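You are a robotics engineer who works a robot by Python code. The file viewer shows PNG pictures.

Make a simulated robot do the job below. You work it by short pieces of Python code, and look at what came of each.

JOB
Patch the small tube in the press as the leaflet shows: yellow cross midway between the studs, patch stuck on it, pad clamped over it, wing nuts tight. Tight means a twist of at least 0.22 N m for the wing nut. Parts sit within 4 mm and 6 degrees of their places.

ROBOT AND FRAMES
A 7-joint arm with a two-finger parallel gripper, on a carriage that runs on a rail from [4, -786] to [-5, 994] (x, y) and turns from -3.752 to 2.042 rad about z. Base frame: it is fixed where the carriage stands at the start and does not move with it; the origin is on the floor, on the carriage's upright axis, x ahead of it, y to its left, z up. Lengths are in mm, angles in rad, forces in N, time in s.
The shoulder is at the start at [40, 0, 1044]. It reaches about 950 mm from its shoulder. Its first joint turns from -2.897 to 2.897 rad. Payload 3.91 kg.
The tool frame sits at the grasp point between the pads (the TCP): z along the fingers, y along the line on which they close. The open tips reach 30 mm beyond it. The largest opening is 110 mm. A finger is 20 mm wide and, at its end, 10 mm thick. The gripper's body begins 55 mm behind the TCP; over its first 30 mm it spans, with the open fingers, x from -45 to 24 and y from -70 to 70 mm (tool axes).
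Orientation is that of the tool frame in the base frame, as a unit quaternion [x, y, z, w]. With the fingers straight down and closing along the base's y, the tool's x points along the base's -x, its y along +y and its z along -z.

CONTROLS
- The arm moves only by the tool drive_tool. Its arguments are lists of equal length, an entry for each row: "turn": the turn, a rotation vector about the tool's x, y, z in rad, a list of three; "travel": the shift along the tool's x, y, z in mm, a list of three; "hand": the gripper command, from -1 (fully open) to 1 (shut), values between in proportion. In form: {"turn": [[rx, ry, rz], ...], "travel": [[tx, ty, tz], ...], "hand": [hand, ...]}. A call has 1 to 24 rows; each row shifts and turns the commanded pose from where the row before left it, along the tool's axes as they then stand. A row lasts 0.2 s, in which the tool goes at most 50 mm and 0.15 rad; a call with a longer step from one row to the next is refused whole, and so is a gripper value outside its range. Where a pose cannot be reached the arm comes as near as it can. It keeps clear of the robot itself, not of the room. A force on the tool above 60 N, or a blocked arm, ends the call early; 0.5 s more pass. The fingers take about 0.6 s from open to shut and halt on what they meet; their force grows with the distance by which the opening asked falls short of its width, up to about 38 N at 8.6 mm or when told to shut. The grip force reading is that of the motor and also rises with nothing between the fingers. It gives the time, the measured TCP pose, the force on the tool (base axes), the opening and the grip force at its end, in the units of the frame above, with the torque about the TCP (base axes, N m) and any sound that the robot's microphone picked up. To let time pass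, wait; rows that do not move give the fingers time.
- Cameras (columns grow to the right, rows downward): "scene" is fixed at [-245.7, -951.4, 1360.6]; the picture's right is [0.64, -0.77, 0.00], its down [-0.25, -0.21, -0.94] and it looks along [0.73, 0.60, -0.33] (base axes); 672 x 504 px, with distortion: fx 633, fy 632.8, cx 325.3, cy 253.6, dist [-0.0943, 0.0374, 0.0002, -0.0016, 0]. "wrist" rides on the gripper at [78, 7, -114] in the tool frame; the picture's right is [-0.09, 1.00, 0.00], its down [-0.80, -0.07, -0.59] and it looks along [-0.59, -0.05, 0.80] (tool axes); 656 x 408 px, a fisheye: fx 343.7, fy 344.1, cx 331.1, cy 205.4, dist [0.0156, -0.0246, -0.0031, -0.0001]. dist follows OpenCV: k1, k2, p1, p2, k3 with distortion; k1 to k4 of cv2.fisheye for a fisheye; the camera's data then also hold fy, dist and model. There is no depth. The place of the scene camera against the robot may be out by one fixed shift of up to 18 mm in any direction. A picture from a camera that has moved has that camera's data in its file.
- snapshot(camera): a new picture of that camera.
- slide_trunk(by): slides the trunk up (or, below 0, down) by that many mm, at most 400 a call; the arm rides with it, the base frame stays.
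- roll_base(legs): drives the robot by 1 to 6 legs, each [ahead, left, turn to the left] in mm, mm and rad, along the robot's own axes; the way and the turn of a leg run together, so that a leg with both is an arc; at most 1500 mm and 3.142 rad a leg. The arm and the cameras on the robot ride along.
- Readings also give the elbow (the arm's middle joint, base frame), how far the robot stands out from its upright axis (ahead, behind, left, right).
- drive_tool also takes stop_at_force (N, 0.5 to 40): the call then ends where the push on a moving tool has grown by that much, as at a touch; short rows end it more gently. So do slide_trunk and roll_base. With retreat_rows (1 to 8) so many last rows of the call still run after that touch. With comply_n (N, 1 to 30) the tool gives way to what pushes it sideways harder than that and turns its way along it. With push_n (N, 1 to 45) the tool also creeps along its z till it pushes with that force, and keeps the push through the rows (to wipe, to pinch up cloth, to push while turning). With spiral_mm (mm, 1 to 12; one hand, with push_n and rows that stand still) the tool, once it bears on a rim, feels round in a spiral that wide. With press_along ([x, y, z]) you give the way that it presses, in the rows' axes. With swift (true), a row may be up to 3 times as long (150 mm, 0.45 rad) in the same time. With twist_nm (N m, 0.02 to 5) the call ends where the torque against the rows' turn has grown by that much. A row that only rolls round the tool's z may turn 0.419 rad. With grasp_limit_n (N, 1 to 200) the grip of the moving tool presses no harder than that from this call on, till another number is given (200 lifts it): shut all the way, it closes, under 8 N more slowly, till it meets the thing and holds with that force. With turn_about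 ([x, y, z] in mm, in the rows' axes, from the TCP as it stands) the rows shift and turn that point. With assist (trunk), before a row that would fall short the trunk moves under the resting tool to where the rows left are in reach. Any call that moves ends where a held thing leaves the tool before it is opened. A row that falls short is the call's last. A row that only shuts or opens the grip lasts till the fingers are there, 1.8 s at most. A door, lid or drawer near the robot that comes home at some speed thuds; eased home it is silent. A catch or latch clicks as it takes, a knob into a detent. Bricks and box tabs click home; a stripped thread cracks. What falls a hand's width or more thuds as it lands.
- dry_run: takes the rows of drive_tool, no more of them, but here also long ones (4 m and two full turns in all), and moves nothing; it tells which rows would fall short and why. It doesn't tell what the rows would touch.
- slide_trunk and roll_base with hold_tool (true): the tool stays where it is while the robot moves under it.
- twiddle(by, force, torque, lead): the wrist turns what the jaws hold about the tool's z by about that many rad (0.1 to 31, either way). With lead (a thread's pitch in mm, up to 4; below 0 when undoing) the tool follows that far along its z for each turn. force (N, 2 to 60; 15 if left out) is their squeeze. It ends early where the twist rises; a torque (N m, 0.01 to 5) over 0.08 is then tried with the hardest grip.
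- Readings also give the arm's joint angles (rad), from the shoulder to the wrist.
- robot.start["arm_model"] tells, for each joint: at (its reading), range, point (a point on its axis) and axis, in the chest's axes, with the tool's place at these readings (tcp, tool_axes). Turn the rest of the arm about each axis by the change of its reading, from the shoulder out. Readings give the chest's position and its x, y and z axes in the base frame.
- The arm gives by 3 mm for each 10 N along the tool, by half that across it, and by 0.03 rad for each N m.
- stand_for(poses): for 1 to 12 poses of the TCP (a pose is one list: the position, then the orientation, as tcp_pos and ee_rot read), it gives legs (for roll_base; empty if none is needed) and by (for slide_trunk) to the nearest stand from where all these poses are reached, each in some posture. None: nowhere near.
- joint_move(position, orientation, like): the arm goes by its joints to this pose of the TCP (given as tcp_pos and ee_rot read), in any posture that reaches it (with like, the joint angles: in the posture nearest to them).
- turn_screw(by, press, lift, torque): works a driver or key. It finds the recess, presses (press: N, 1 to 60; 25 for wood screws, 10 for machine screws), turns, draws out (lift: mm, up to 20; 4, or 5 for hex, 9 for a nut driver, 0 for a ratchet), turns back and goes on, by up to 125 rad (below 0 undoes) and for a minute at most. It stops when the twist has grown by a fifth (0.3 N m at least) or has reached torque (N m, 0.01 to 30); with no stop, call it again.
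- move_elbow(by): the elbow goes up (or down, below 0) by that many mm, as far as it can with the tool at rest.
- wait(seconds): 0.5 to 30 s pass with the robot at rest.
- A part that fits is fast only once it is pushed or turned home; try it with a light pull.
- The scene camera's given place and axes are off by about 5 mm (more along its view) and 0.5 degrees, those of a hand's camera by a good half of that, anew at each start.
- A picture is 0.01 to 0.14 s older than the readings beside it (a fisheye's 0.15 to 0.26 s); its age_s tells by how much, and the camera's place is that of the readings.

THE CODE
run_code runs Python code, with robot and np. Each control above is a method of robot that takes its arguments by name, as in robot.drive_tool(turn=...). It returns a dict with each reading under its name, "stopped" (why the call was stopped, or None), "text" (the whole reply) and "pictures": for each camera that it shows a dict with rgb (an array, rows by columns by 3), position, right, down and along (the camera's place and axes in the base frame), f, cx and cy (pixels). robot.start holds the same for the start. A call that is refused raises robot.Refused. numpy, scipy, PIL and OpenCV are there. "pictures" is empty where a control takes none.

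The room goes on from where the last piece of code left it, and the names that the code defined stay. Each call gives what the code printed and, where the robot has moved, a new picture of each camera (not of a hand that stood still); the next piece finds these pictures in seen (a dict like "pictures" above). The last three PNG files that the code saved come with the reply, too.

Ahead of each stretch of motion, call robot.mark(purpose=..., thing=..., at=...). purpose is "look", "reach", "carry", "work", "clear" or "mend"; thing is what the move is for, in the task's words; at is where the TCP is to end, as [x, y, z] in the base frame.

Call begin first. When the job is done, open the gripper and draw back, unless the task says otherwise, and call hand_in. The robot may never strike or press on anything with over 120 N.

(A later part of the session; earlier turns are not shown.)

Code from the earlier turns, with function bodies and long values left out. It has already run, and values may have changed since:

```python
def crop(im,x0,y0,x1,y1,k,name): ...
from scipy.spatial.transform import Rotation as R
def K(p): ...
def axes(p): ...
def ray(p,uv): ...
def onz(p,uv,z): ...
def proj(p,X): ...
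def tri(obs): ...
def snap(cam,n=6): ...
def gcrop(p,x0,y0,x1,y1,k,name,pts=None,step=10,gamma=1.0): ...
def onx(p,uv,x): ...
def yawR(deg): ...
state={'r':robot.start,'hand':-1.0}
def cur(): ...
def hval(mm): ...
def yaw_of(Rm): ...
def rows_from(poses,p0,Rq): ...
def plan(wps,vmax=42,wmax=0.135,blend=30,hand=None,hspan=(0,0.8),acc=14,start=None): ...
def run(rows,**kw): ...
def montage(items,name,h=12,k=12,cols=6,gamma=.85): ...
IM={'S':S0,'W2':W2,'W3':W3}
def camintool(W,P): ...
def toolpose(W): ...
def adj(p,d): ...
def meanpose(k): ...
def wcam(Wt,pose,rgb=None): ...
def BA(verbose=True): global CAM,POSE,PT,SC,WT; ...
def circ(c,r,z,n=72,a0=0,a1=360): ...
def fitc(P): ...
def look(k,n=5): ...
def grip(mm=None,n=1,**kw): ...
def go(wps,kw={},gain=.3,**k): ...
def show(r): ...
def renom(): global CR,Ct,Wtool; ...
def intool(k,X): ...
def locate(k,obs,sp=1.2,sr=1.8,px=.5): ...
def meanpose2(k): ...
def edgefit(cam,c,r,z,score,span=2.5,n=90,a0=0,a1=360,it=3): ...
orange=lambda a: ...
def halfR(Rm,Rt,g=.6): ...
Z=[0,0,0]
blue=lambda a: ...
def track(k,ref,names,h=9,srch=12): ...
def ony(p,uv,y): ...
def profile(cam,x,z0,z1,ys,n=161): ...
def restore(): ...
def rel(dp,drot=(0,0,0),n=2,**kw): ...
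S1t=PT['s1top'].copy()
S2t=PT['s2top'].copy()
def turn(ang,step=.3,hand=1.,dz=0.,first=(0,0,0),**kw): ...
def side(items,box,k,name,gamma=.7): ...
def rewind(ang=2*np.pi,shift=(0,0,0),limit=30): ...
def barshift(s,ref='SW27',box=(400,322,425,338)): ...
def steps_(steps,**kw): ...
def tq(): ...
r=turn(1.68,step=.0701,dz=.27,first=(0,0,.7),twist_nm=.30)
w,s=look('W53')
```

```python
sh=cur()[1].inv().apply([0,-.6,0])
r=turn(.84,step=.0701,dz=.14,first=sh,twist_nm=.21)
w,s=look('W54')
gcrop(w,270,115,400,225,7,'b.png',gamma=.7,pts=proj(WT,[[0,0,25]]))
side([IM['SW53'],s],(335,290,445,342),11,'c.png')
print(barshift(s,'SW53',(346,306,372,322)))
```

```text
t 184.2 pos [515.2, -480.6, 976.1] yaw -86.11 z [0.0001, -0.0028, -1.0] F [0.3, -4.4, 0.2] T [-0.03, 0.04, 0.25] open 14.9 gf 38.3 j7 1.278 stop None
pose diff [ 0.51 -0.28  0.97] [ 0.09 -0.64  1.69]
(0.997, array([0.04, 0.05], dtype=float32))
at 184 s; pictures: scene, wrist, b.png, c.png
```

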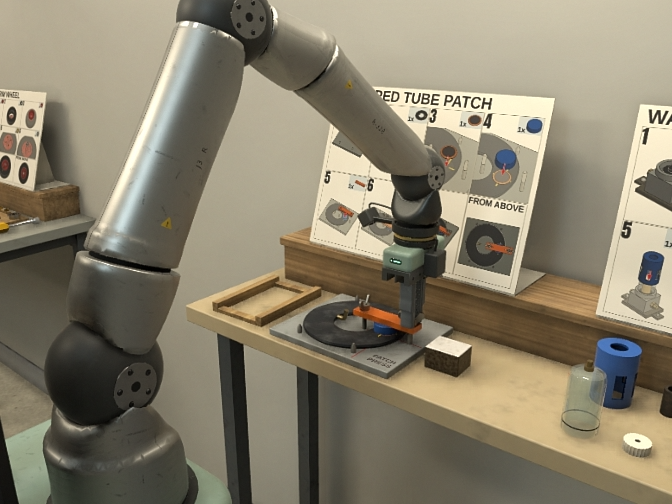

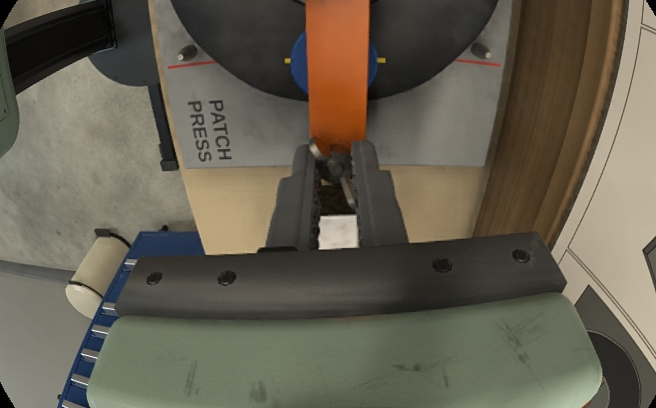

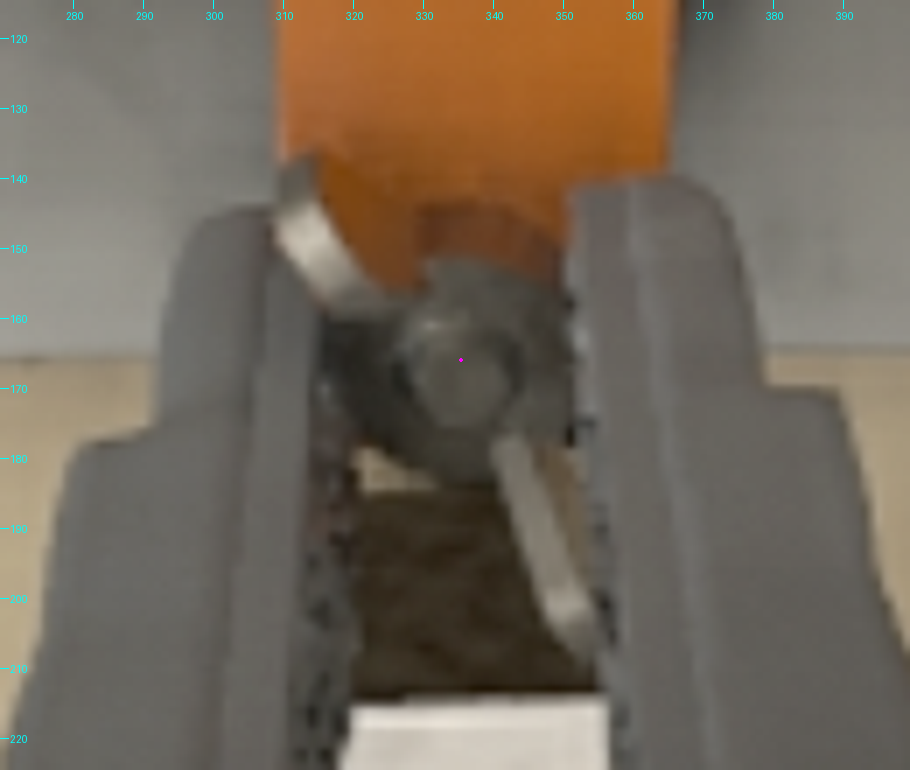

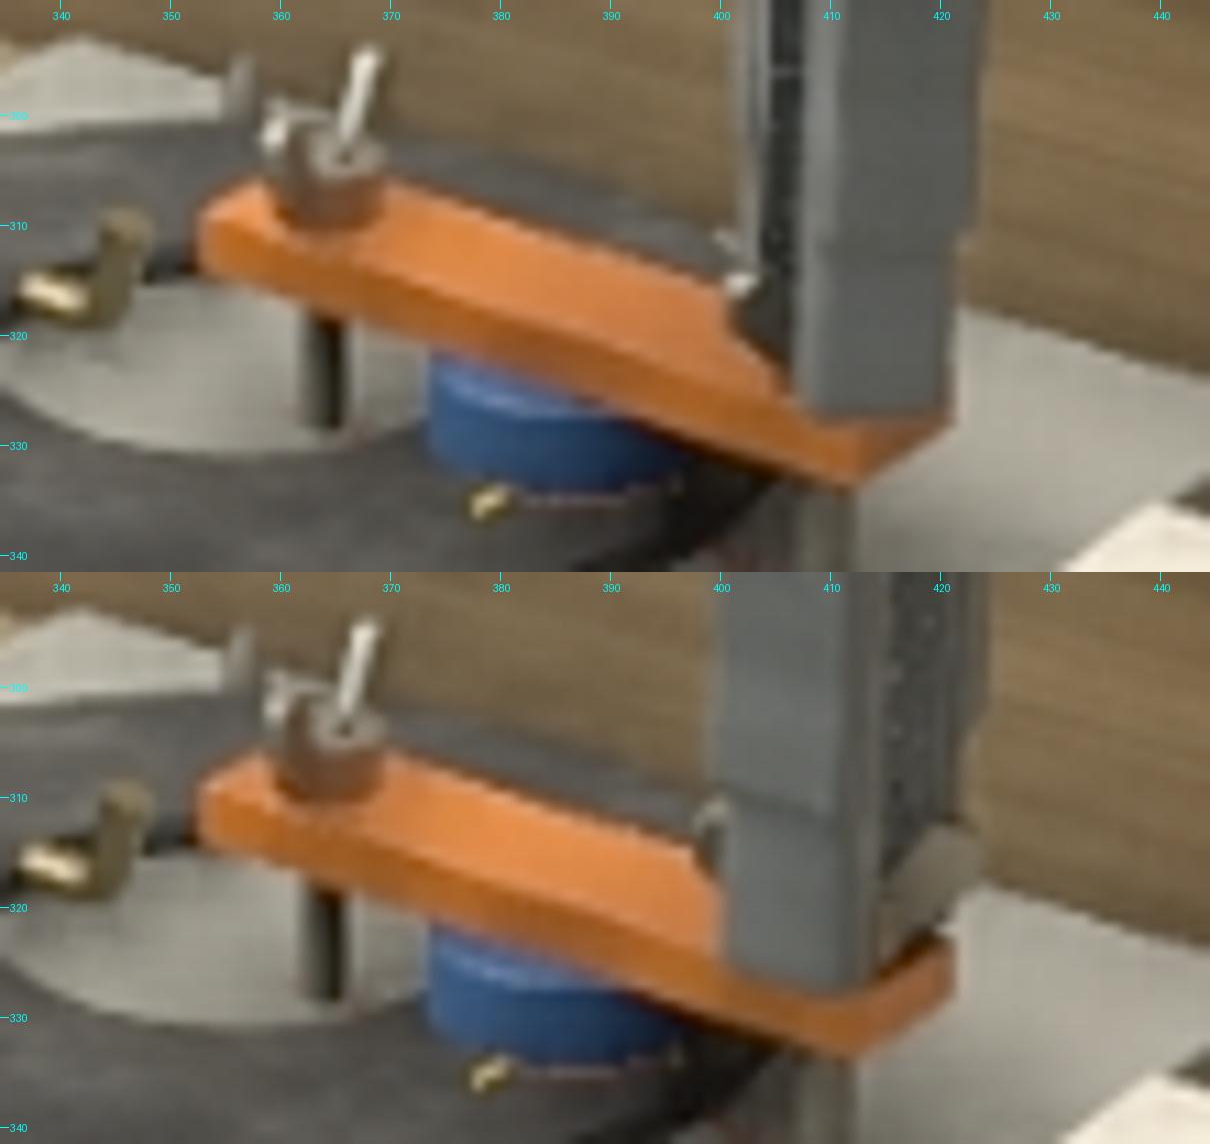

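```python
sh=cur()[1].inv().apply([0,-.5,0])
r=turn(.35,step=.0701,dz=.06,first=sh,twist_nm=.16)
r=robot.wait(seconds=.5); show(r)
w,s=look('W55')
gcrop(w,270,115,400,225,7,'b.png',gamma=.7,pts=proj(WT,[[0,0,25]]))
gcrop(w,150,0,520,170,4,'a.png',gamma=.7)
```

```text
t 185.4 pos [515.1, -480.6, 976.0] yaw -106.51 z [-0.0028, 0.0004, -1.0] F [-0.6, -3.8, 0.3] T [-0.04, -0.01, 0.07] open 14.9 gf 38.3 j7 1.597 stop None
t 185.9 pos [515.1, -480.6, 976.0] yaw -106.67 z [-0.0028, 0.0004, -1.0] F [0.5, -4.5, 0.2] T [0.0, 0.0, 0.12] open 14.9 gf 38.1 j7 1.599 stop None
   {'mean force': [-0.28, -3.76, 0.01]}
pose diff [-0.92  1.1   0.39] [ 2.02 -2.17  2.72]
at 186 s; pictures: scene, wrist, b.png, a.png
```

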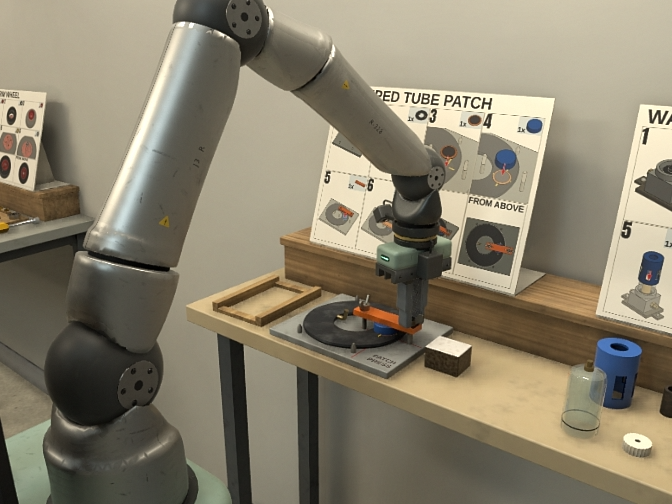

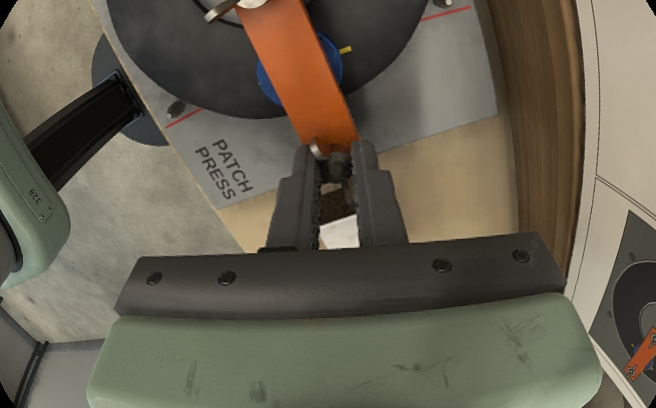

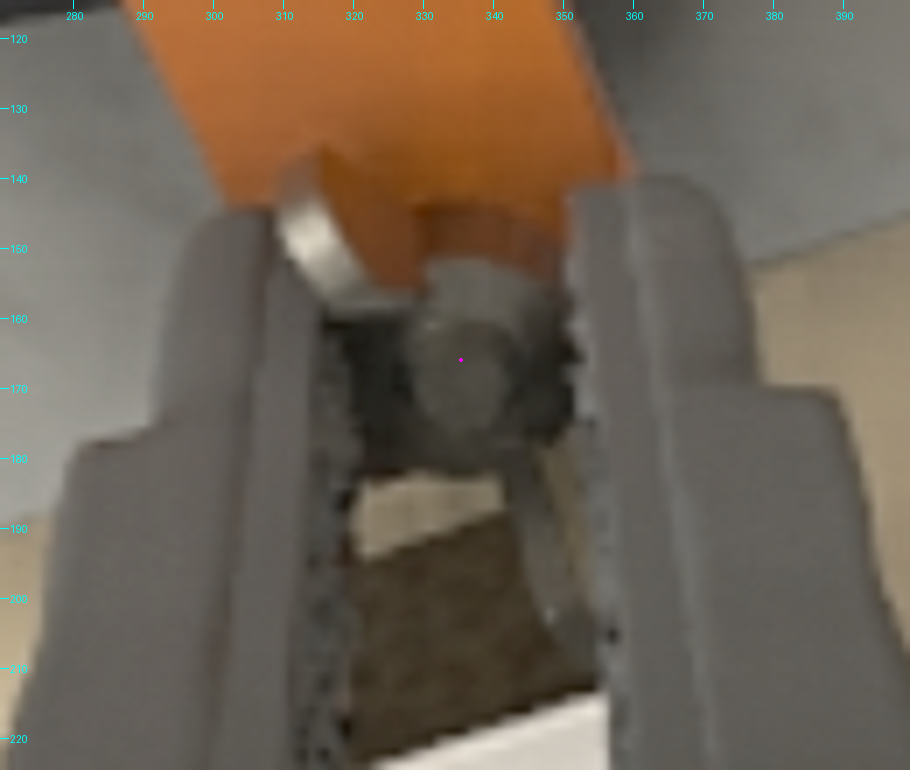

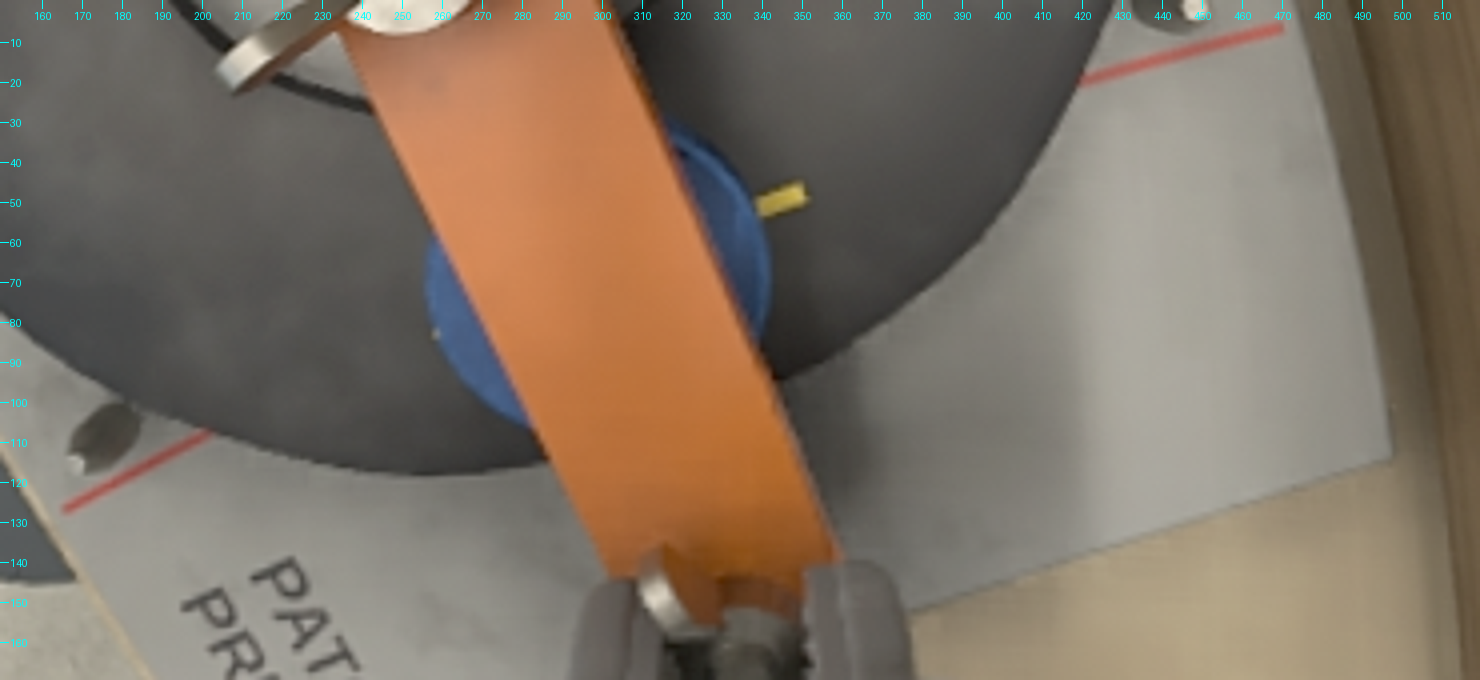

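```python
print(r['text'])
r=turn(.8,step=.05,dz=.12,first=cur()[1].inv().apply([0,-.4,0]),twist_nm=.21)
print(r['text'])
w,s=look('W56')
gcrop(w,270,115,400,225,7,'b.png',gamma=.7,pts=proj(WT,[[0,0,25]]))
side([IM['SW54'],s],(335,290,445,342),11,'c.png')
```

```text
t: 185.9
tcp_pos: [515.1, -480.6, 976.0]
ee_rot: [0.802, 0.597, -0.001, -0.001]
wrist_force: [0.5, -4.5, 0.2]
mean force: [-0.28, -3.76, 0.01]
wrist_torque: [0.0, 0.0, 0.12]
opening: 14.9
gripper_force: 38.1
joint angles: [-0.063, 0.398, -0.26, 1.878, 0.133, 0.883, 1.599]
elbow: [224.1, -407.2, 1382.4]
trunk travel left (down, up): [-490.0, 100.0]
robot x, y, heading: [-2.6, -407.8, 0.005]
stands out: [574.0, 209.0, 1614.0, 588.0]
chest position: [1.1, -409.3, 1045.0]
chest axes: [[1.0, 0.0, -0.0001], [0.0, 1.0, 0.0003], [0.0001, -0.0003, 1.0]]
t 191.6 pos [514.9, -480.3, 976.0] yaw -147.59 z [-0.003, 0.0033, -1.0] F [-0.3, 0.0, 0.9] T [-0.04, -0.02, 0.0] open 14.9 gf 38.3 j7 2.244 stop stopped in row 15: the torque grew by the amount asked; the commanded pose is now the measured one
   {'stopped in row 15': 'the torque grew by the amount asked; the commanded pose is now the measured one'}
t: 191.6
tcp_pos: [514.9, -480.3, 976.0]
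ee_rot: [0.96, 0.279, -0.001, -0.002]
wrist_force: [-0.3, 0.0, 0.9]
wrist_torque: [-0.04, -0.02, 0.0]
opening: 14.9
gripper_force: 38.3
joint angles: [-0.187, 0.415, -0.415, 1.878, 0.215, 0.892, 2.244]
elbow: [227.1, -390.2, 1382.0]
joints allow a turn about the tool's z of: [1.396, -6.283]
trunk travel left (down, up): [-490.0, 100.0]
robot x, y, heading: [-2.6, -407.8, 0.005]
stands out: [609.0, 209.0, 1614.0, 588.0]
chest position: [1.0, -409.0, 1045.1]
chest axes: [[1.0, 0.0, 0.0], [0.0, 1.0, 0.0], [0.0, 0.0, 1.0]]
stopped in row 15: the torque grew by the amount asked; the commanded pose is now the measured one
pose diff [-1.09  1.13 -0.18] [-0.42  0.84  0.08]
at 192 s; pictures: scene, wrist, b.png, c.png
```

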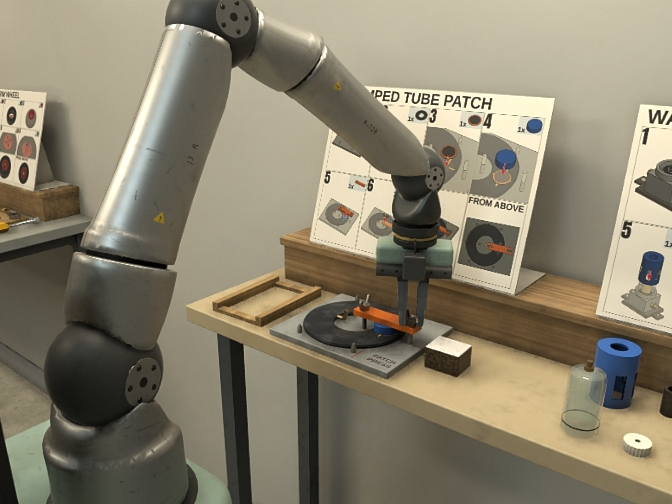

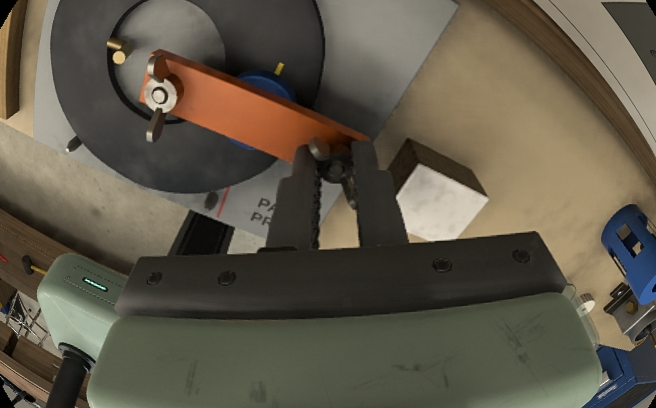

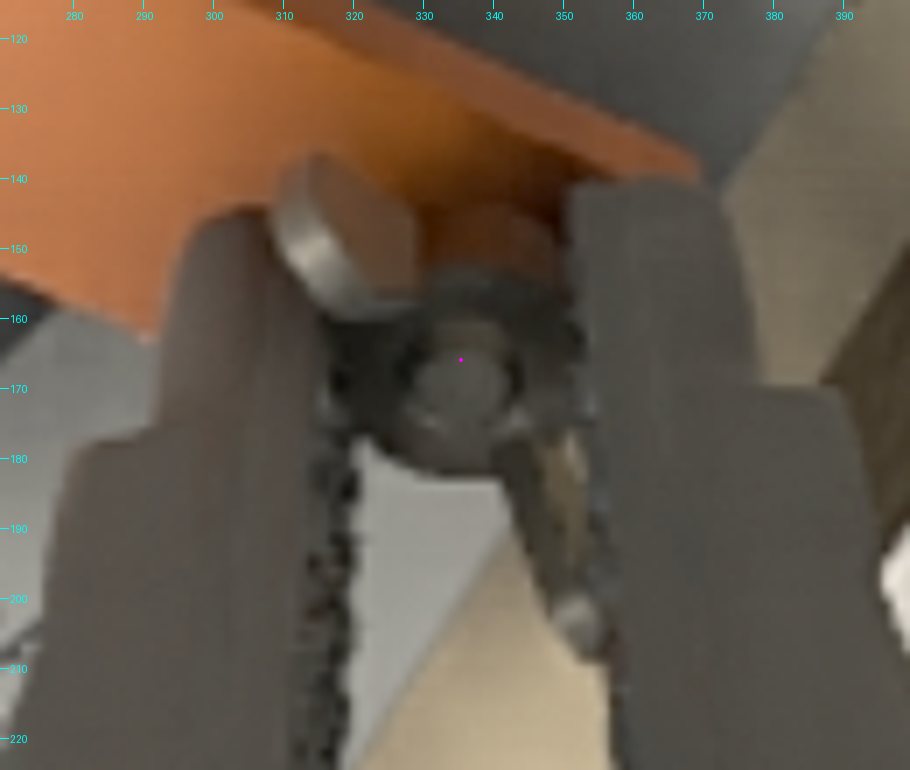

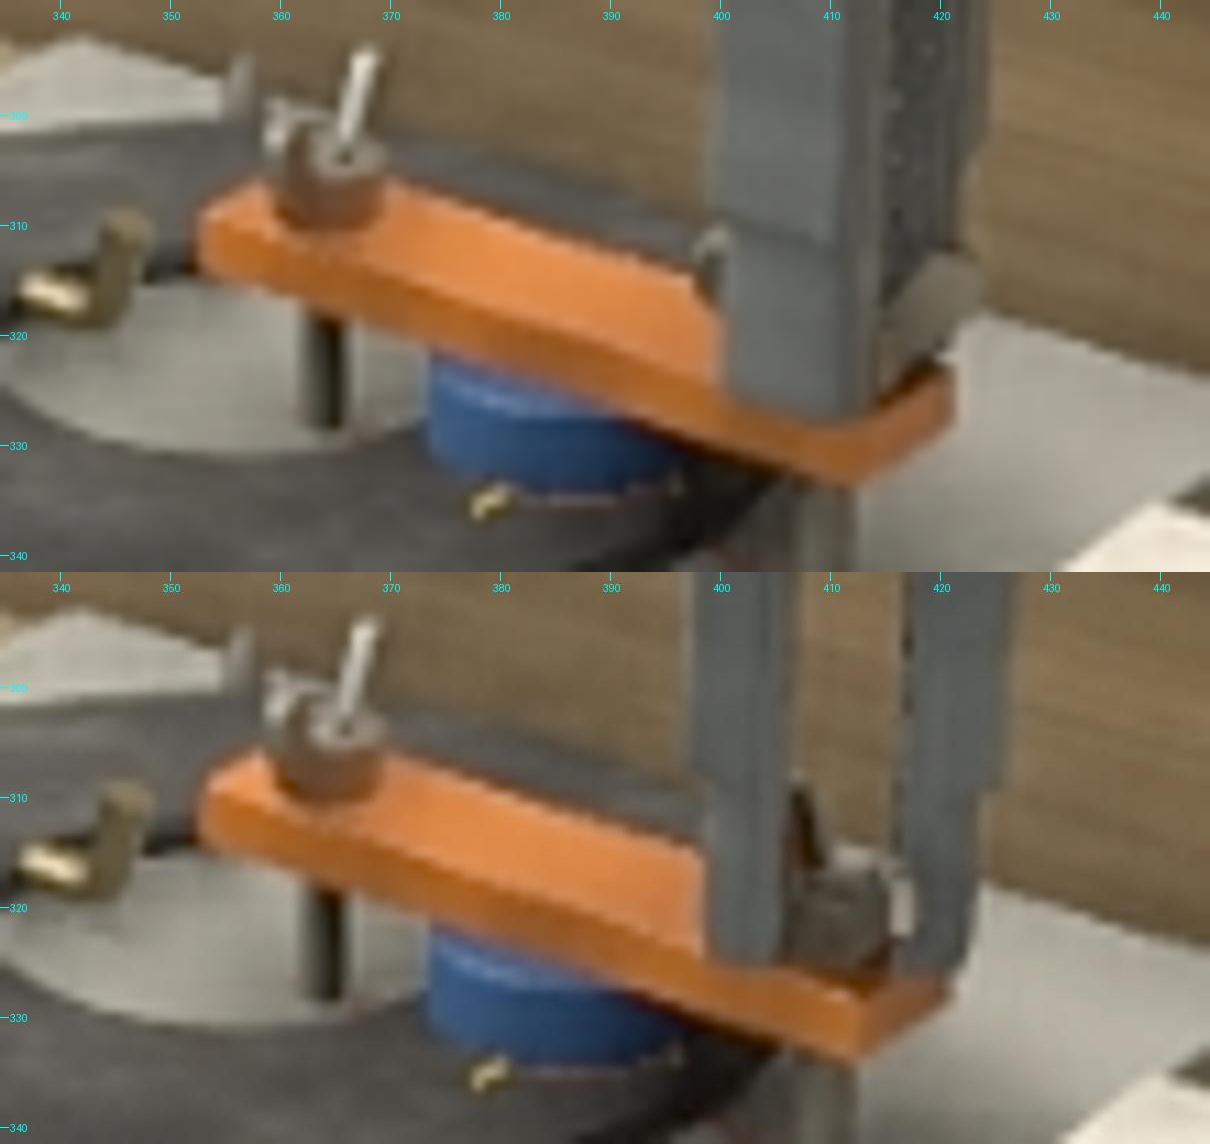

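```python
r=turn(.5,step=.036,dz=.07,twist_nm=.30)
w,s=look('W57')
gcrop(w,270,115,400,225,7,'b.png',gamma=.7,pts=proj(WT,[[0,0,25]]))
gcrop(w,90,20,330,170,6,'a.png',gamma=.7)
```

```text
t 194.3 pos [515.0, -480.1, 976.0] yaw -158.91 z [-0.0079, -0.0015, -1.0] F [1.0, 0.7, 0.0] T [0.03, 0.03, 0.04] open 14.9 gf 37.8 j7 2.424 stop stopped in row 7: the torque grew by the amount asked; the commanded pose is now the measured one
   {'stopped in row 7': 'the torque grew by the amount asked; the commanded pose is now the measured one'}
pose diff [-0.54  1.18 -0.42] [ 1.91 -2.16  1.14]
at 194 s; pictures: scene, wrist, b.png, a.png
```

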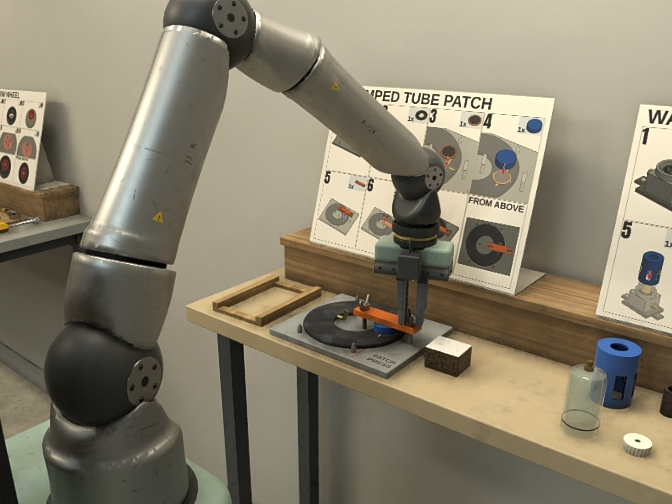

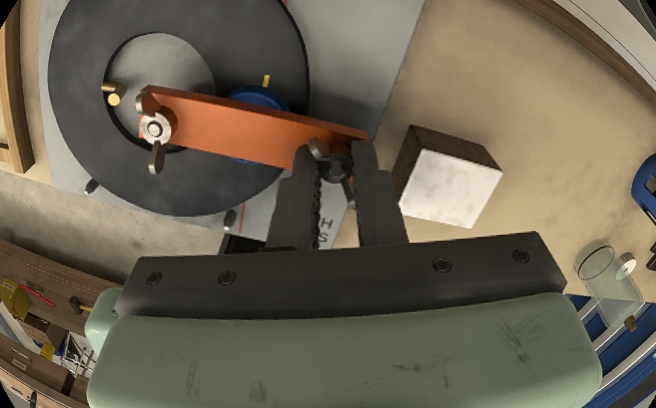

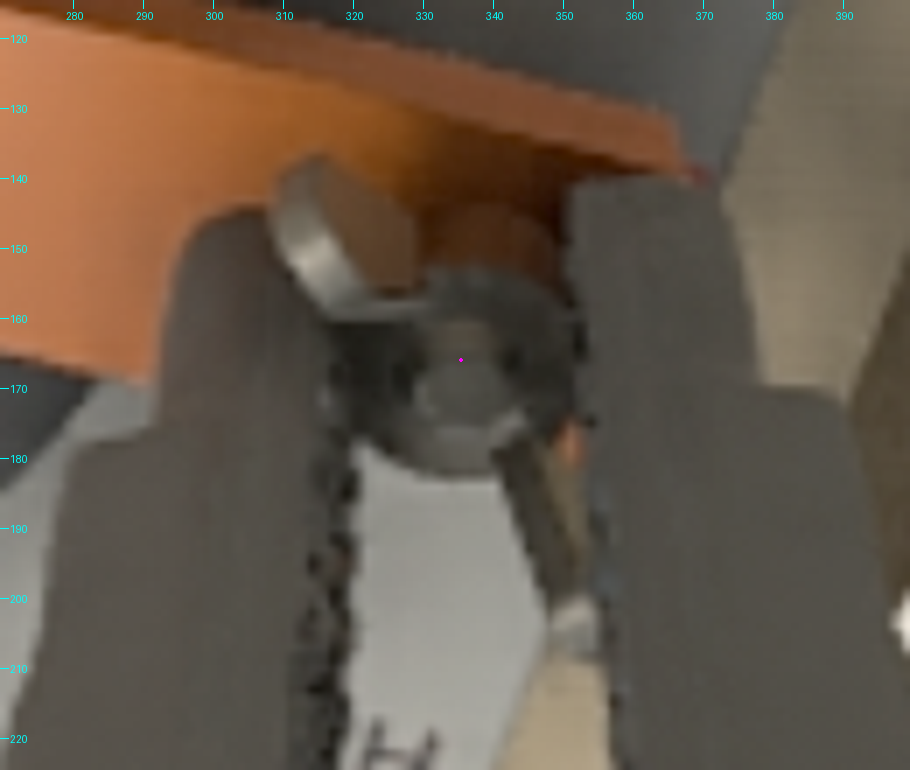

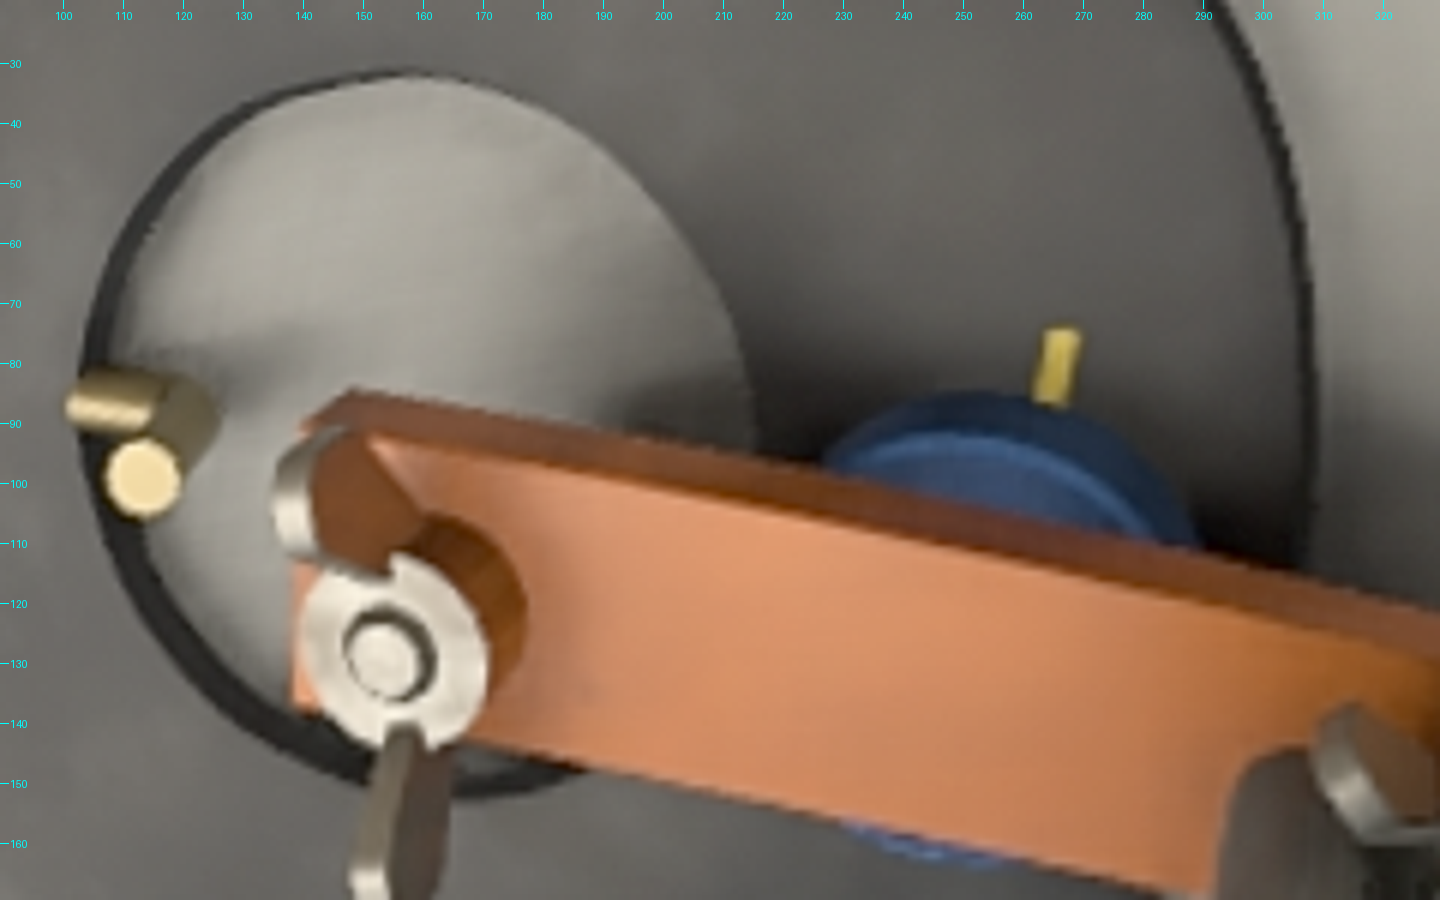

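```python
robot.mark(purpose='clear',thing='second wing nut',at=[S2t[0],S2t[1],1005])
r=grip(52)
w,s=look('W58'); p,Rm=locate('W58',track('W58','W30',('blkBL','blkBR','blkFL','blkFR'))); print(p)
q=onz(CAM['W57'],[(138,104),(151,166.5)],961.5); d=q[0]-q[1]; wa=np.degrees(np.arctan2(d[1],d[0])); print('wing',wa)
y0=yaw_of(Rm); yt=wa-22
state['cmd']=((p+cur()[0])/2,halfR(Rm,yawR(y0),.8)); p=state['cmd'][0]
robot.mark(purpose='reach',thing='first wing nut',at=[S1t[0],S1t[1],978])
f=lambda t:yawR(y0+(yt-y0)*t)
rows=plan([([p[0],p[1],1008],f(.27)),([S1t[0],S1t[1],1008],f(.7)),([S1t[0],S1t[1],978],f(1))],start=state['cmd'],blend=60,wmax=.148,acc=16)
for k,v in(('turn',Z),('travel',Z),('hand',state['hand'])): rows[k]+= [v]*2
print(len(rows['hand']))
pp,RR=state['cmd']; pp=pp.copy(); path=[]
for tu,tr in zip(rows['turn'],rows['travel']): pp=pp+RR.apply(tr); RR=RR*R.from_rotvec(tu); path.append(pp.copy())
path=np.array(path); ok=all(z>998 or min(abs(y-S1t[1]),abs(y-S2t[1]))<2.5 for x,y,z in path); print(ok)
if ok and len(rows['hand'])<=24:
    r=run(rows)
    w,s=look('W59')
    gcrop(w,270,115,400,225,7,'b.png',gamma=.7,pts=proj(WT,[[0,0,POSE['W59'][0][2]-S1t[2]]]))
    side([IM['SW58'],s],(335,290,445,342),11,'c.png')
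else: print(path)
```

```text
t 195.3 pos [514.9, -480.2, 976.0] yaw -158.91 z [-0.0079, -0.0015, -1.0] F [-0.1, -0.4, 2.4] T [0.08, -0.01, 0.01] open 52.0 gf 0.0 j7 2.423 stop None
   {'mean force': [-0.04, -0.34, 0.09]}
pose diff [-0.48  1.13 -0.37] [ 2.43 -2.66  1.31]
blkBL 0.99 1.0 2.25 | blkBR 0.96 1.5 2.5 | blkFL 0.45 -2.0 7.25 | blkFR 0.78 4.0 -0.75 | 
locate [ 0.53  0.58 -1.33  0.45  0.    0.15] res [ 0.18  0.09 -0.27 -0.23]
[ 515.19 -479.06  974.48]
wing 12.866406740163386
23
True
t 200.0 pos [514.3, -391.5, 977.3] yaw -9.18 z [0.0015, -0.0061, -1.0] F [-0.8, -0.2, 0.2] T [0.0, -0.01, 0.0] open 52.0 gf 0.1 j7 0.223 stop None
   {'mean force': [0.17, 0.53, 0.59]}
pose diff [0.46 0.3  2.34] [3.39 2.33 2.72]
at 200 s; pictures: scene, wrist, b.png, c.png
```

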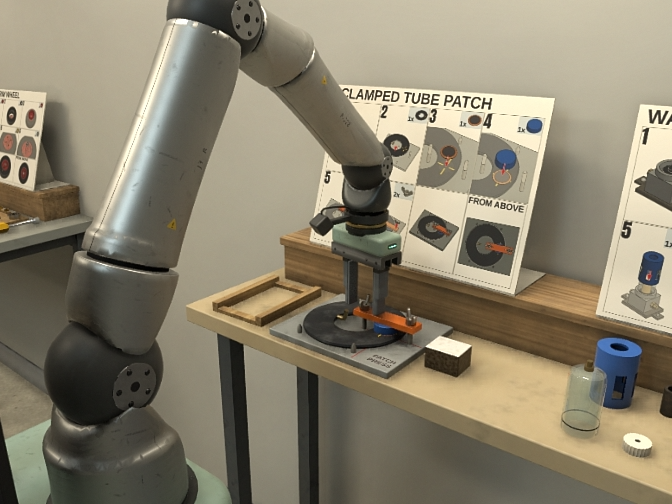

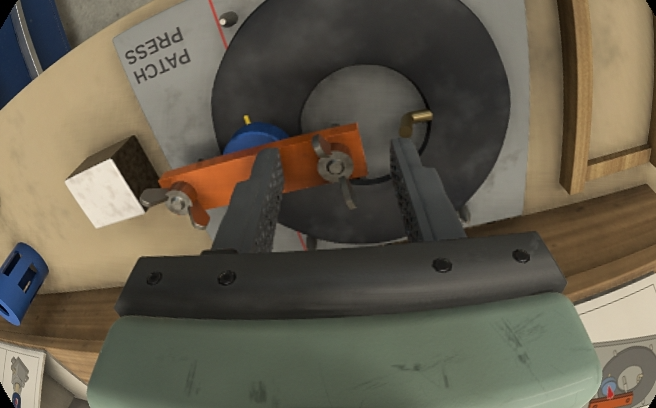

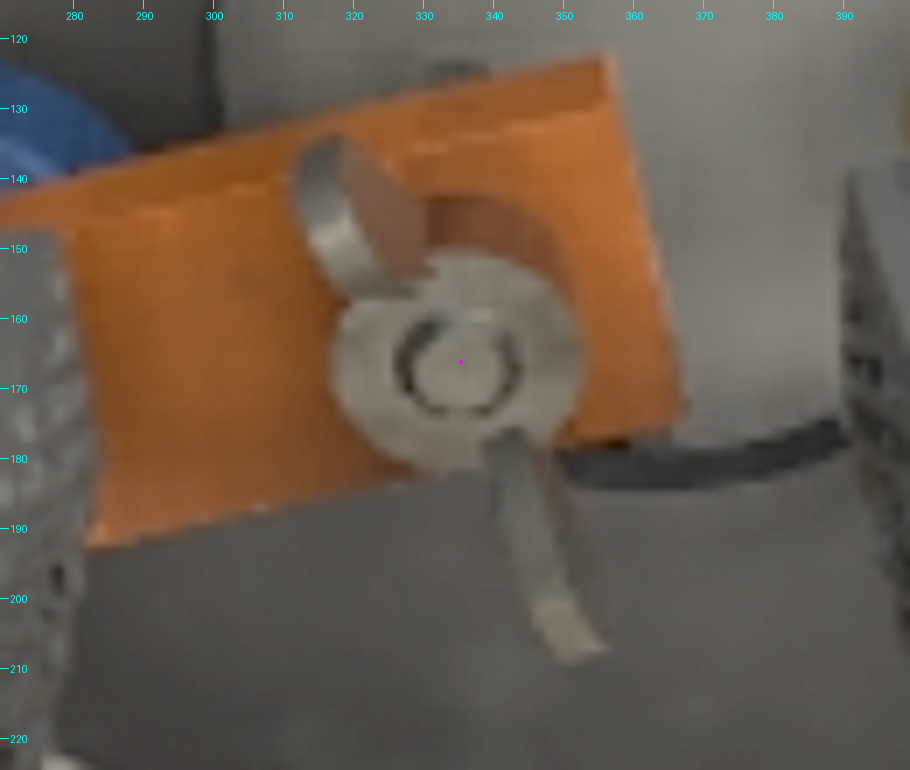

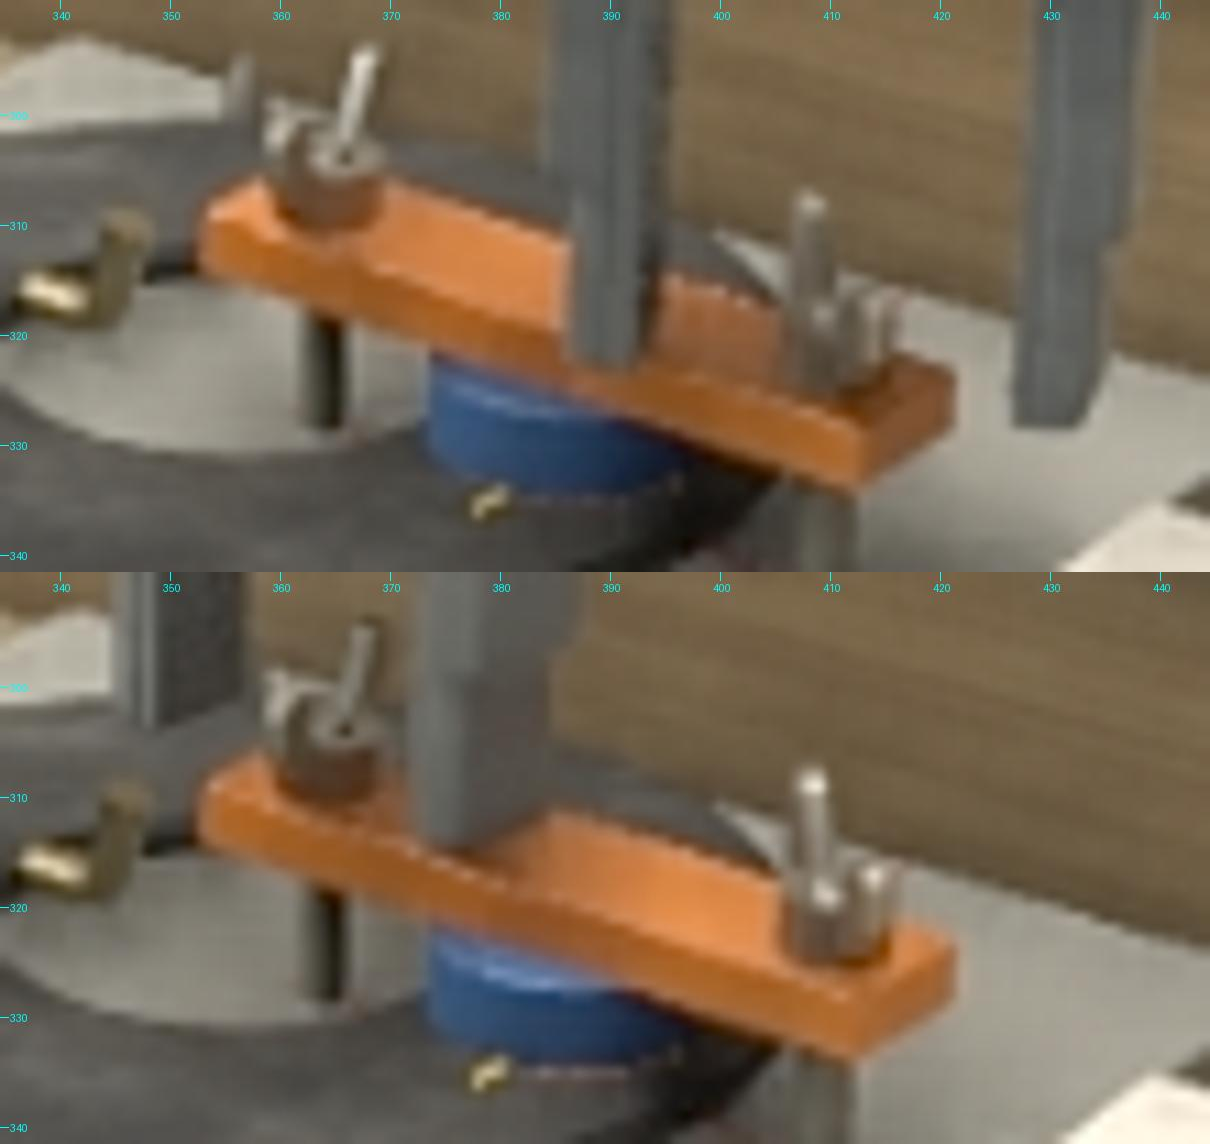

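```python
robot.mark(purpose='work',thing='first wing nut',at=[S1t[0],S1t[1],977.5])
r=grip(grasp_limit_n=200)
r=turn(1.68,step=.0701,dz=.27,twist_nm=.30)
w,s=look('W60')
gcrop(w,270,115,400,225,7,'b.png',gamma=.7,pts=proj(WT,[[0,0,25]]))
side([IM['SW59'],s],(335,290,445,342),11,'c.png')
```

```text
t 200.6 pos [514.3, -391.7, 977.4] yaw -9.18 z [0.0015, -0.0061, -1.0] F [0.4, -0.4, 0.4] T [-0.04, -0.03, 0.01] open 14.9 gf 38.1 j7 0.223 stop None
   {'mean force': [0.01, -0.29, -0.03]}
t 207.4 pos [514.1, -392.0, 977.0] yaw -105.21 z [-0.0028, 0.0004, -1.0] F [-1.7, -2.3, 0.2] T [-0.03, 0.03, 0.2] open 15.0 gf 37.7 j7 1.752 stop None
pose diff [0.34 1.15 1.6 ] [-1.77  2.3   2.52]
at 207 s; pictures: scene, wrist, b.png, c.png
```

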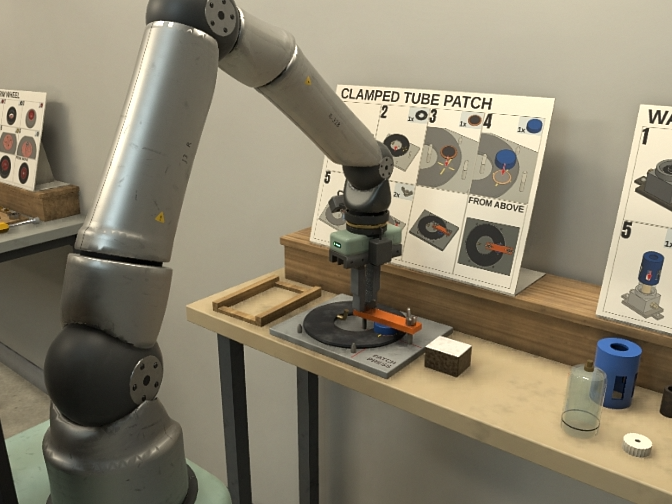

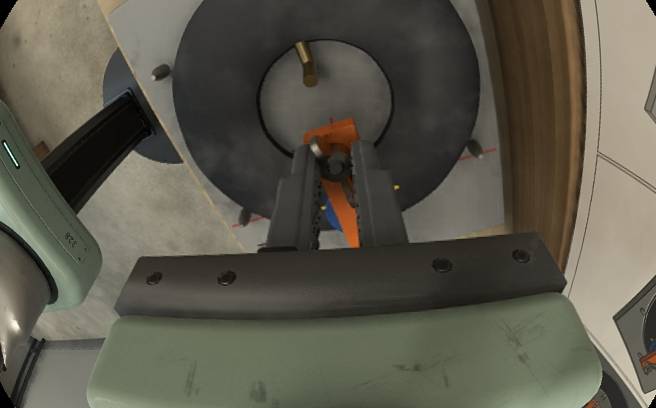

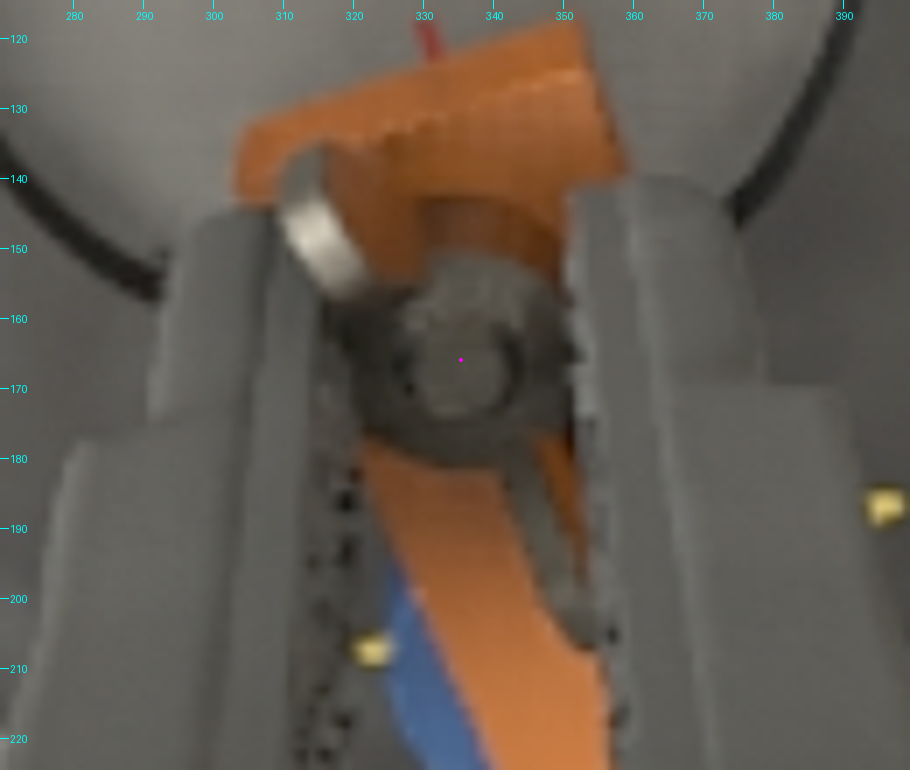

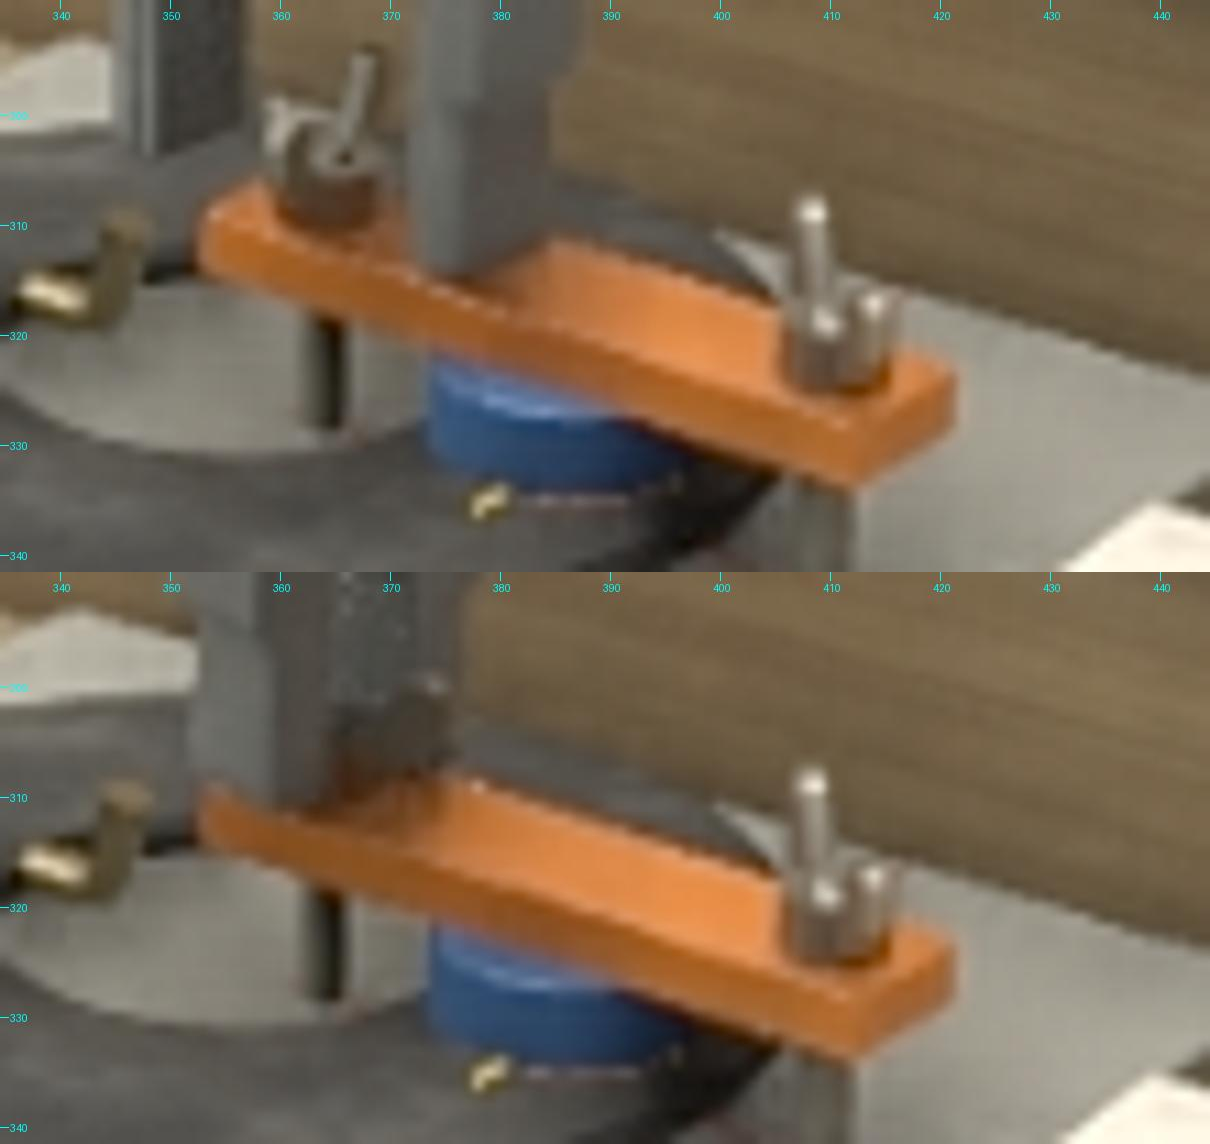

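```python
r=turn(1.2,step=.06,dz=.19,first=cur()[1].inv().apply([-.25,-.35,0]),twist_nm=.13)
print(r["joints allow a turn about the tool's z of"])
w,s=look('W61')
gcrop(w,270,115,400,225,7,'b.png',gamma=.7,pts=proj(WT,[[0,0,25]]))
side([IM['SW59'],s],(335,290,445,342),11,'c.png')
```

```text
t 209.3 pos [514.2, -391.7, 976.9] yaw -123.18 z [-0.0035, -0.0019, -1.0] F [-0.2, -0.2, 0.2] T [-0.01, -0.01, -0.01] open 15.0 gf 37.8 j7 2.04 stop stopped in row 6: the torque grew by the amount asked; the commanded pose is now the measured one
   {'stopped in row 6': 'the torque grew by the amount asked; the commanded pose is now the measured one'}
[1.745, -6.109]
pose diff [0.63 0.27 0.63] [ 0.94  1.04 -0.62]
at 209 s; pictures: scene, wrist, b.png, c.png
```

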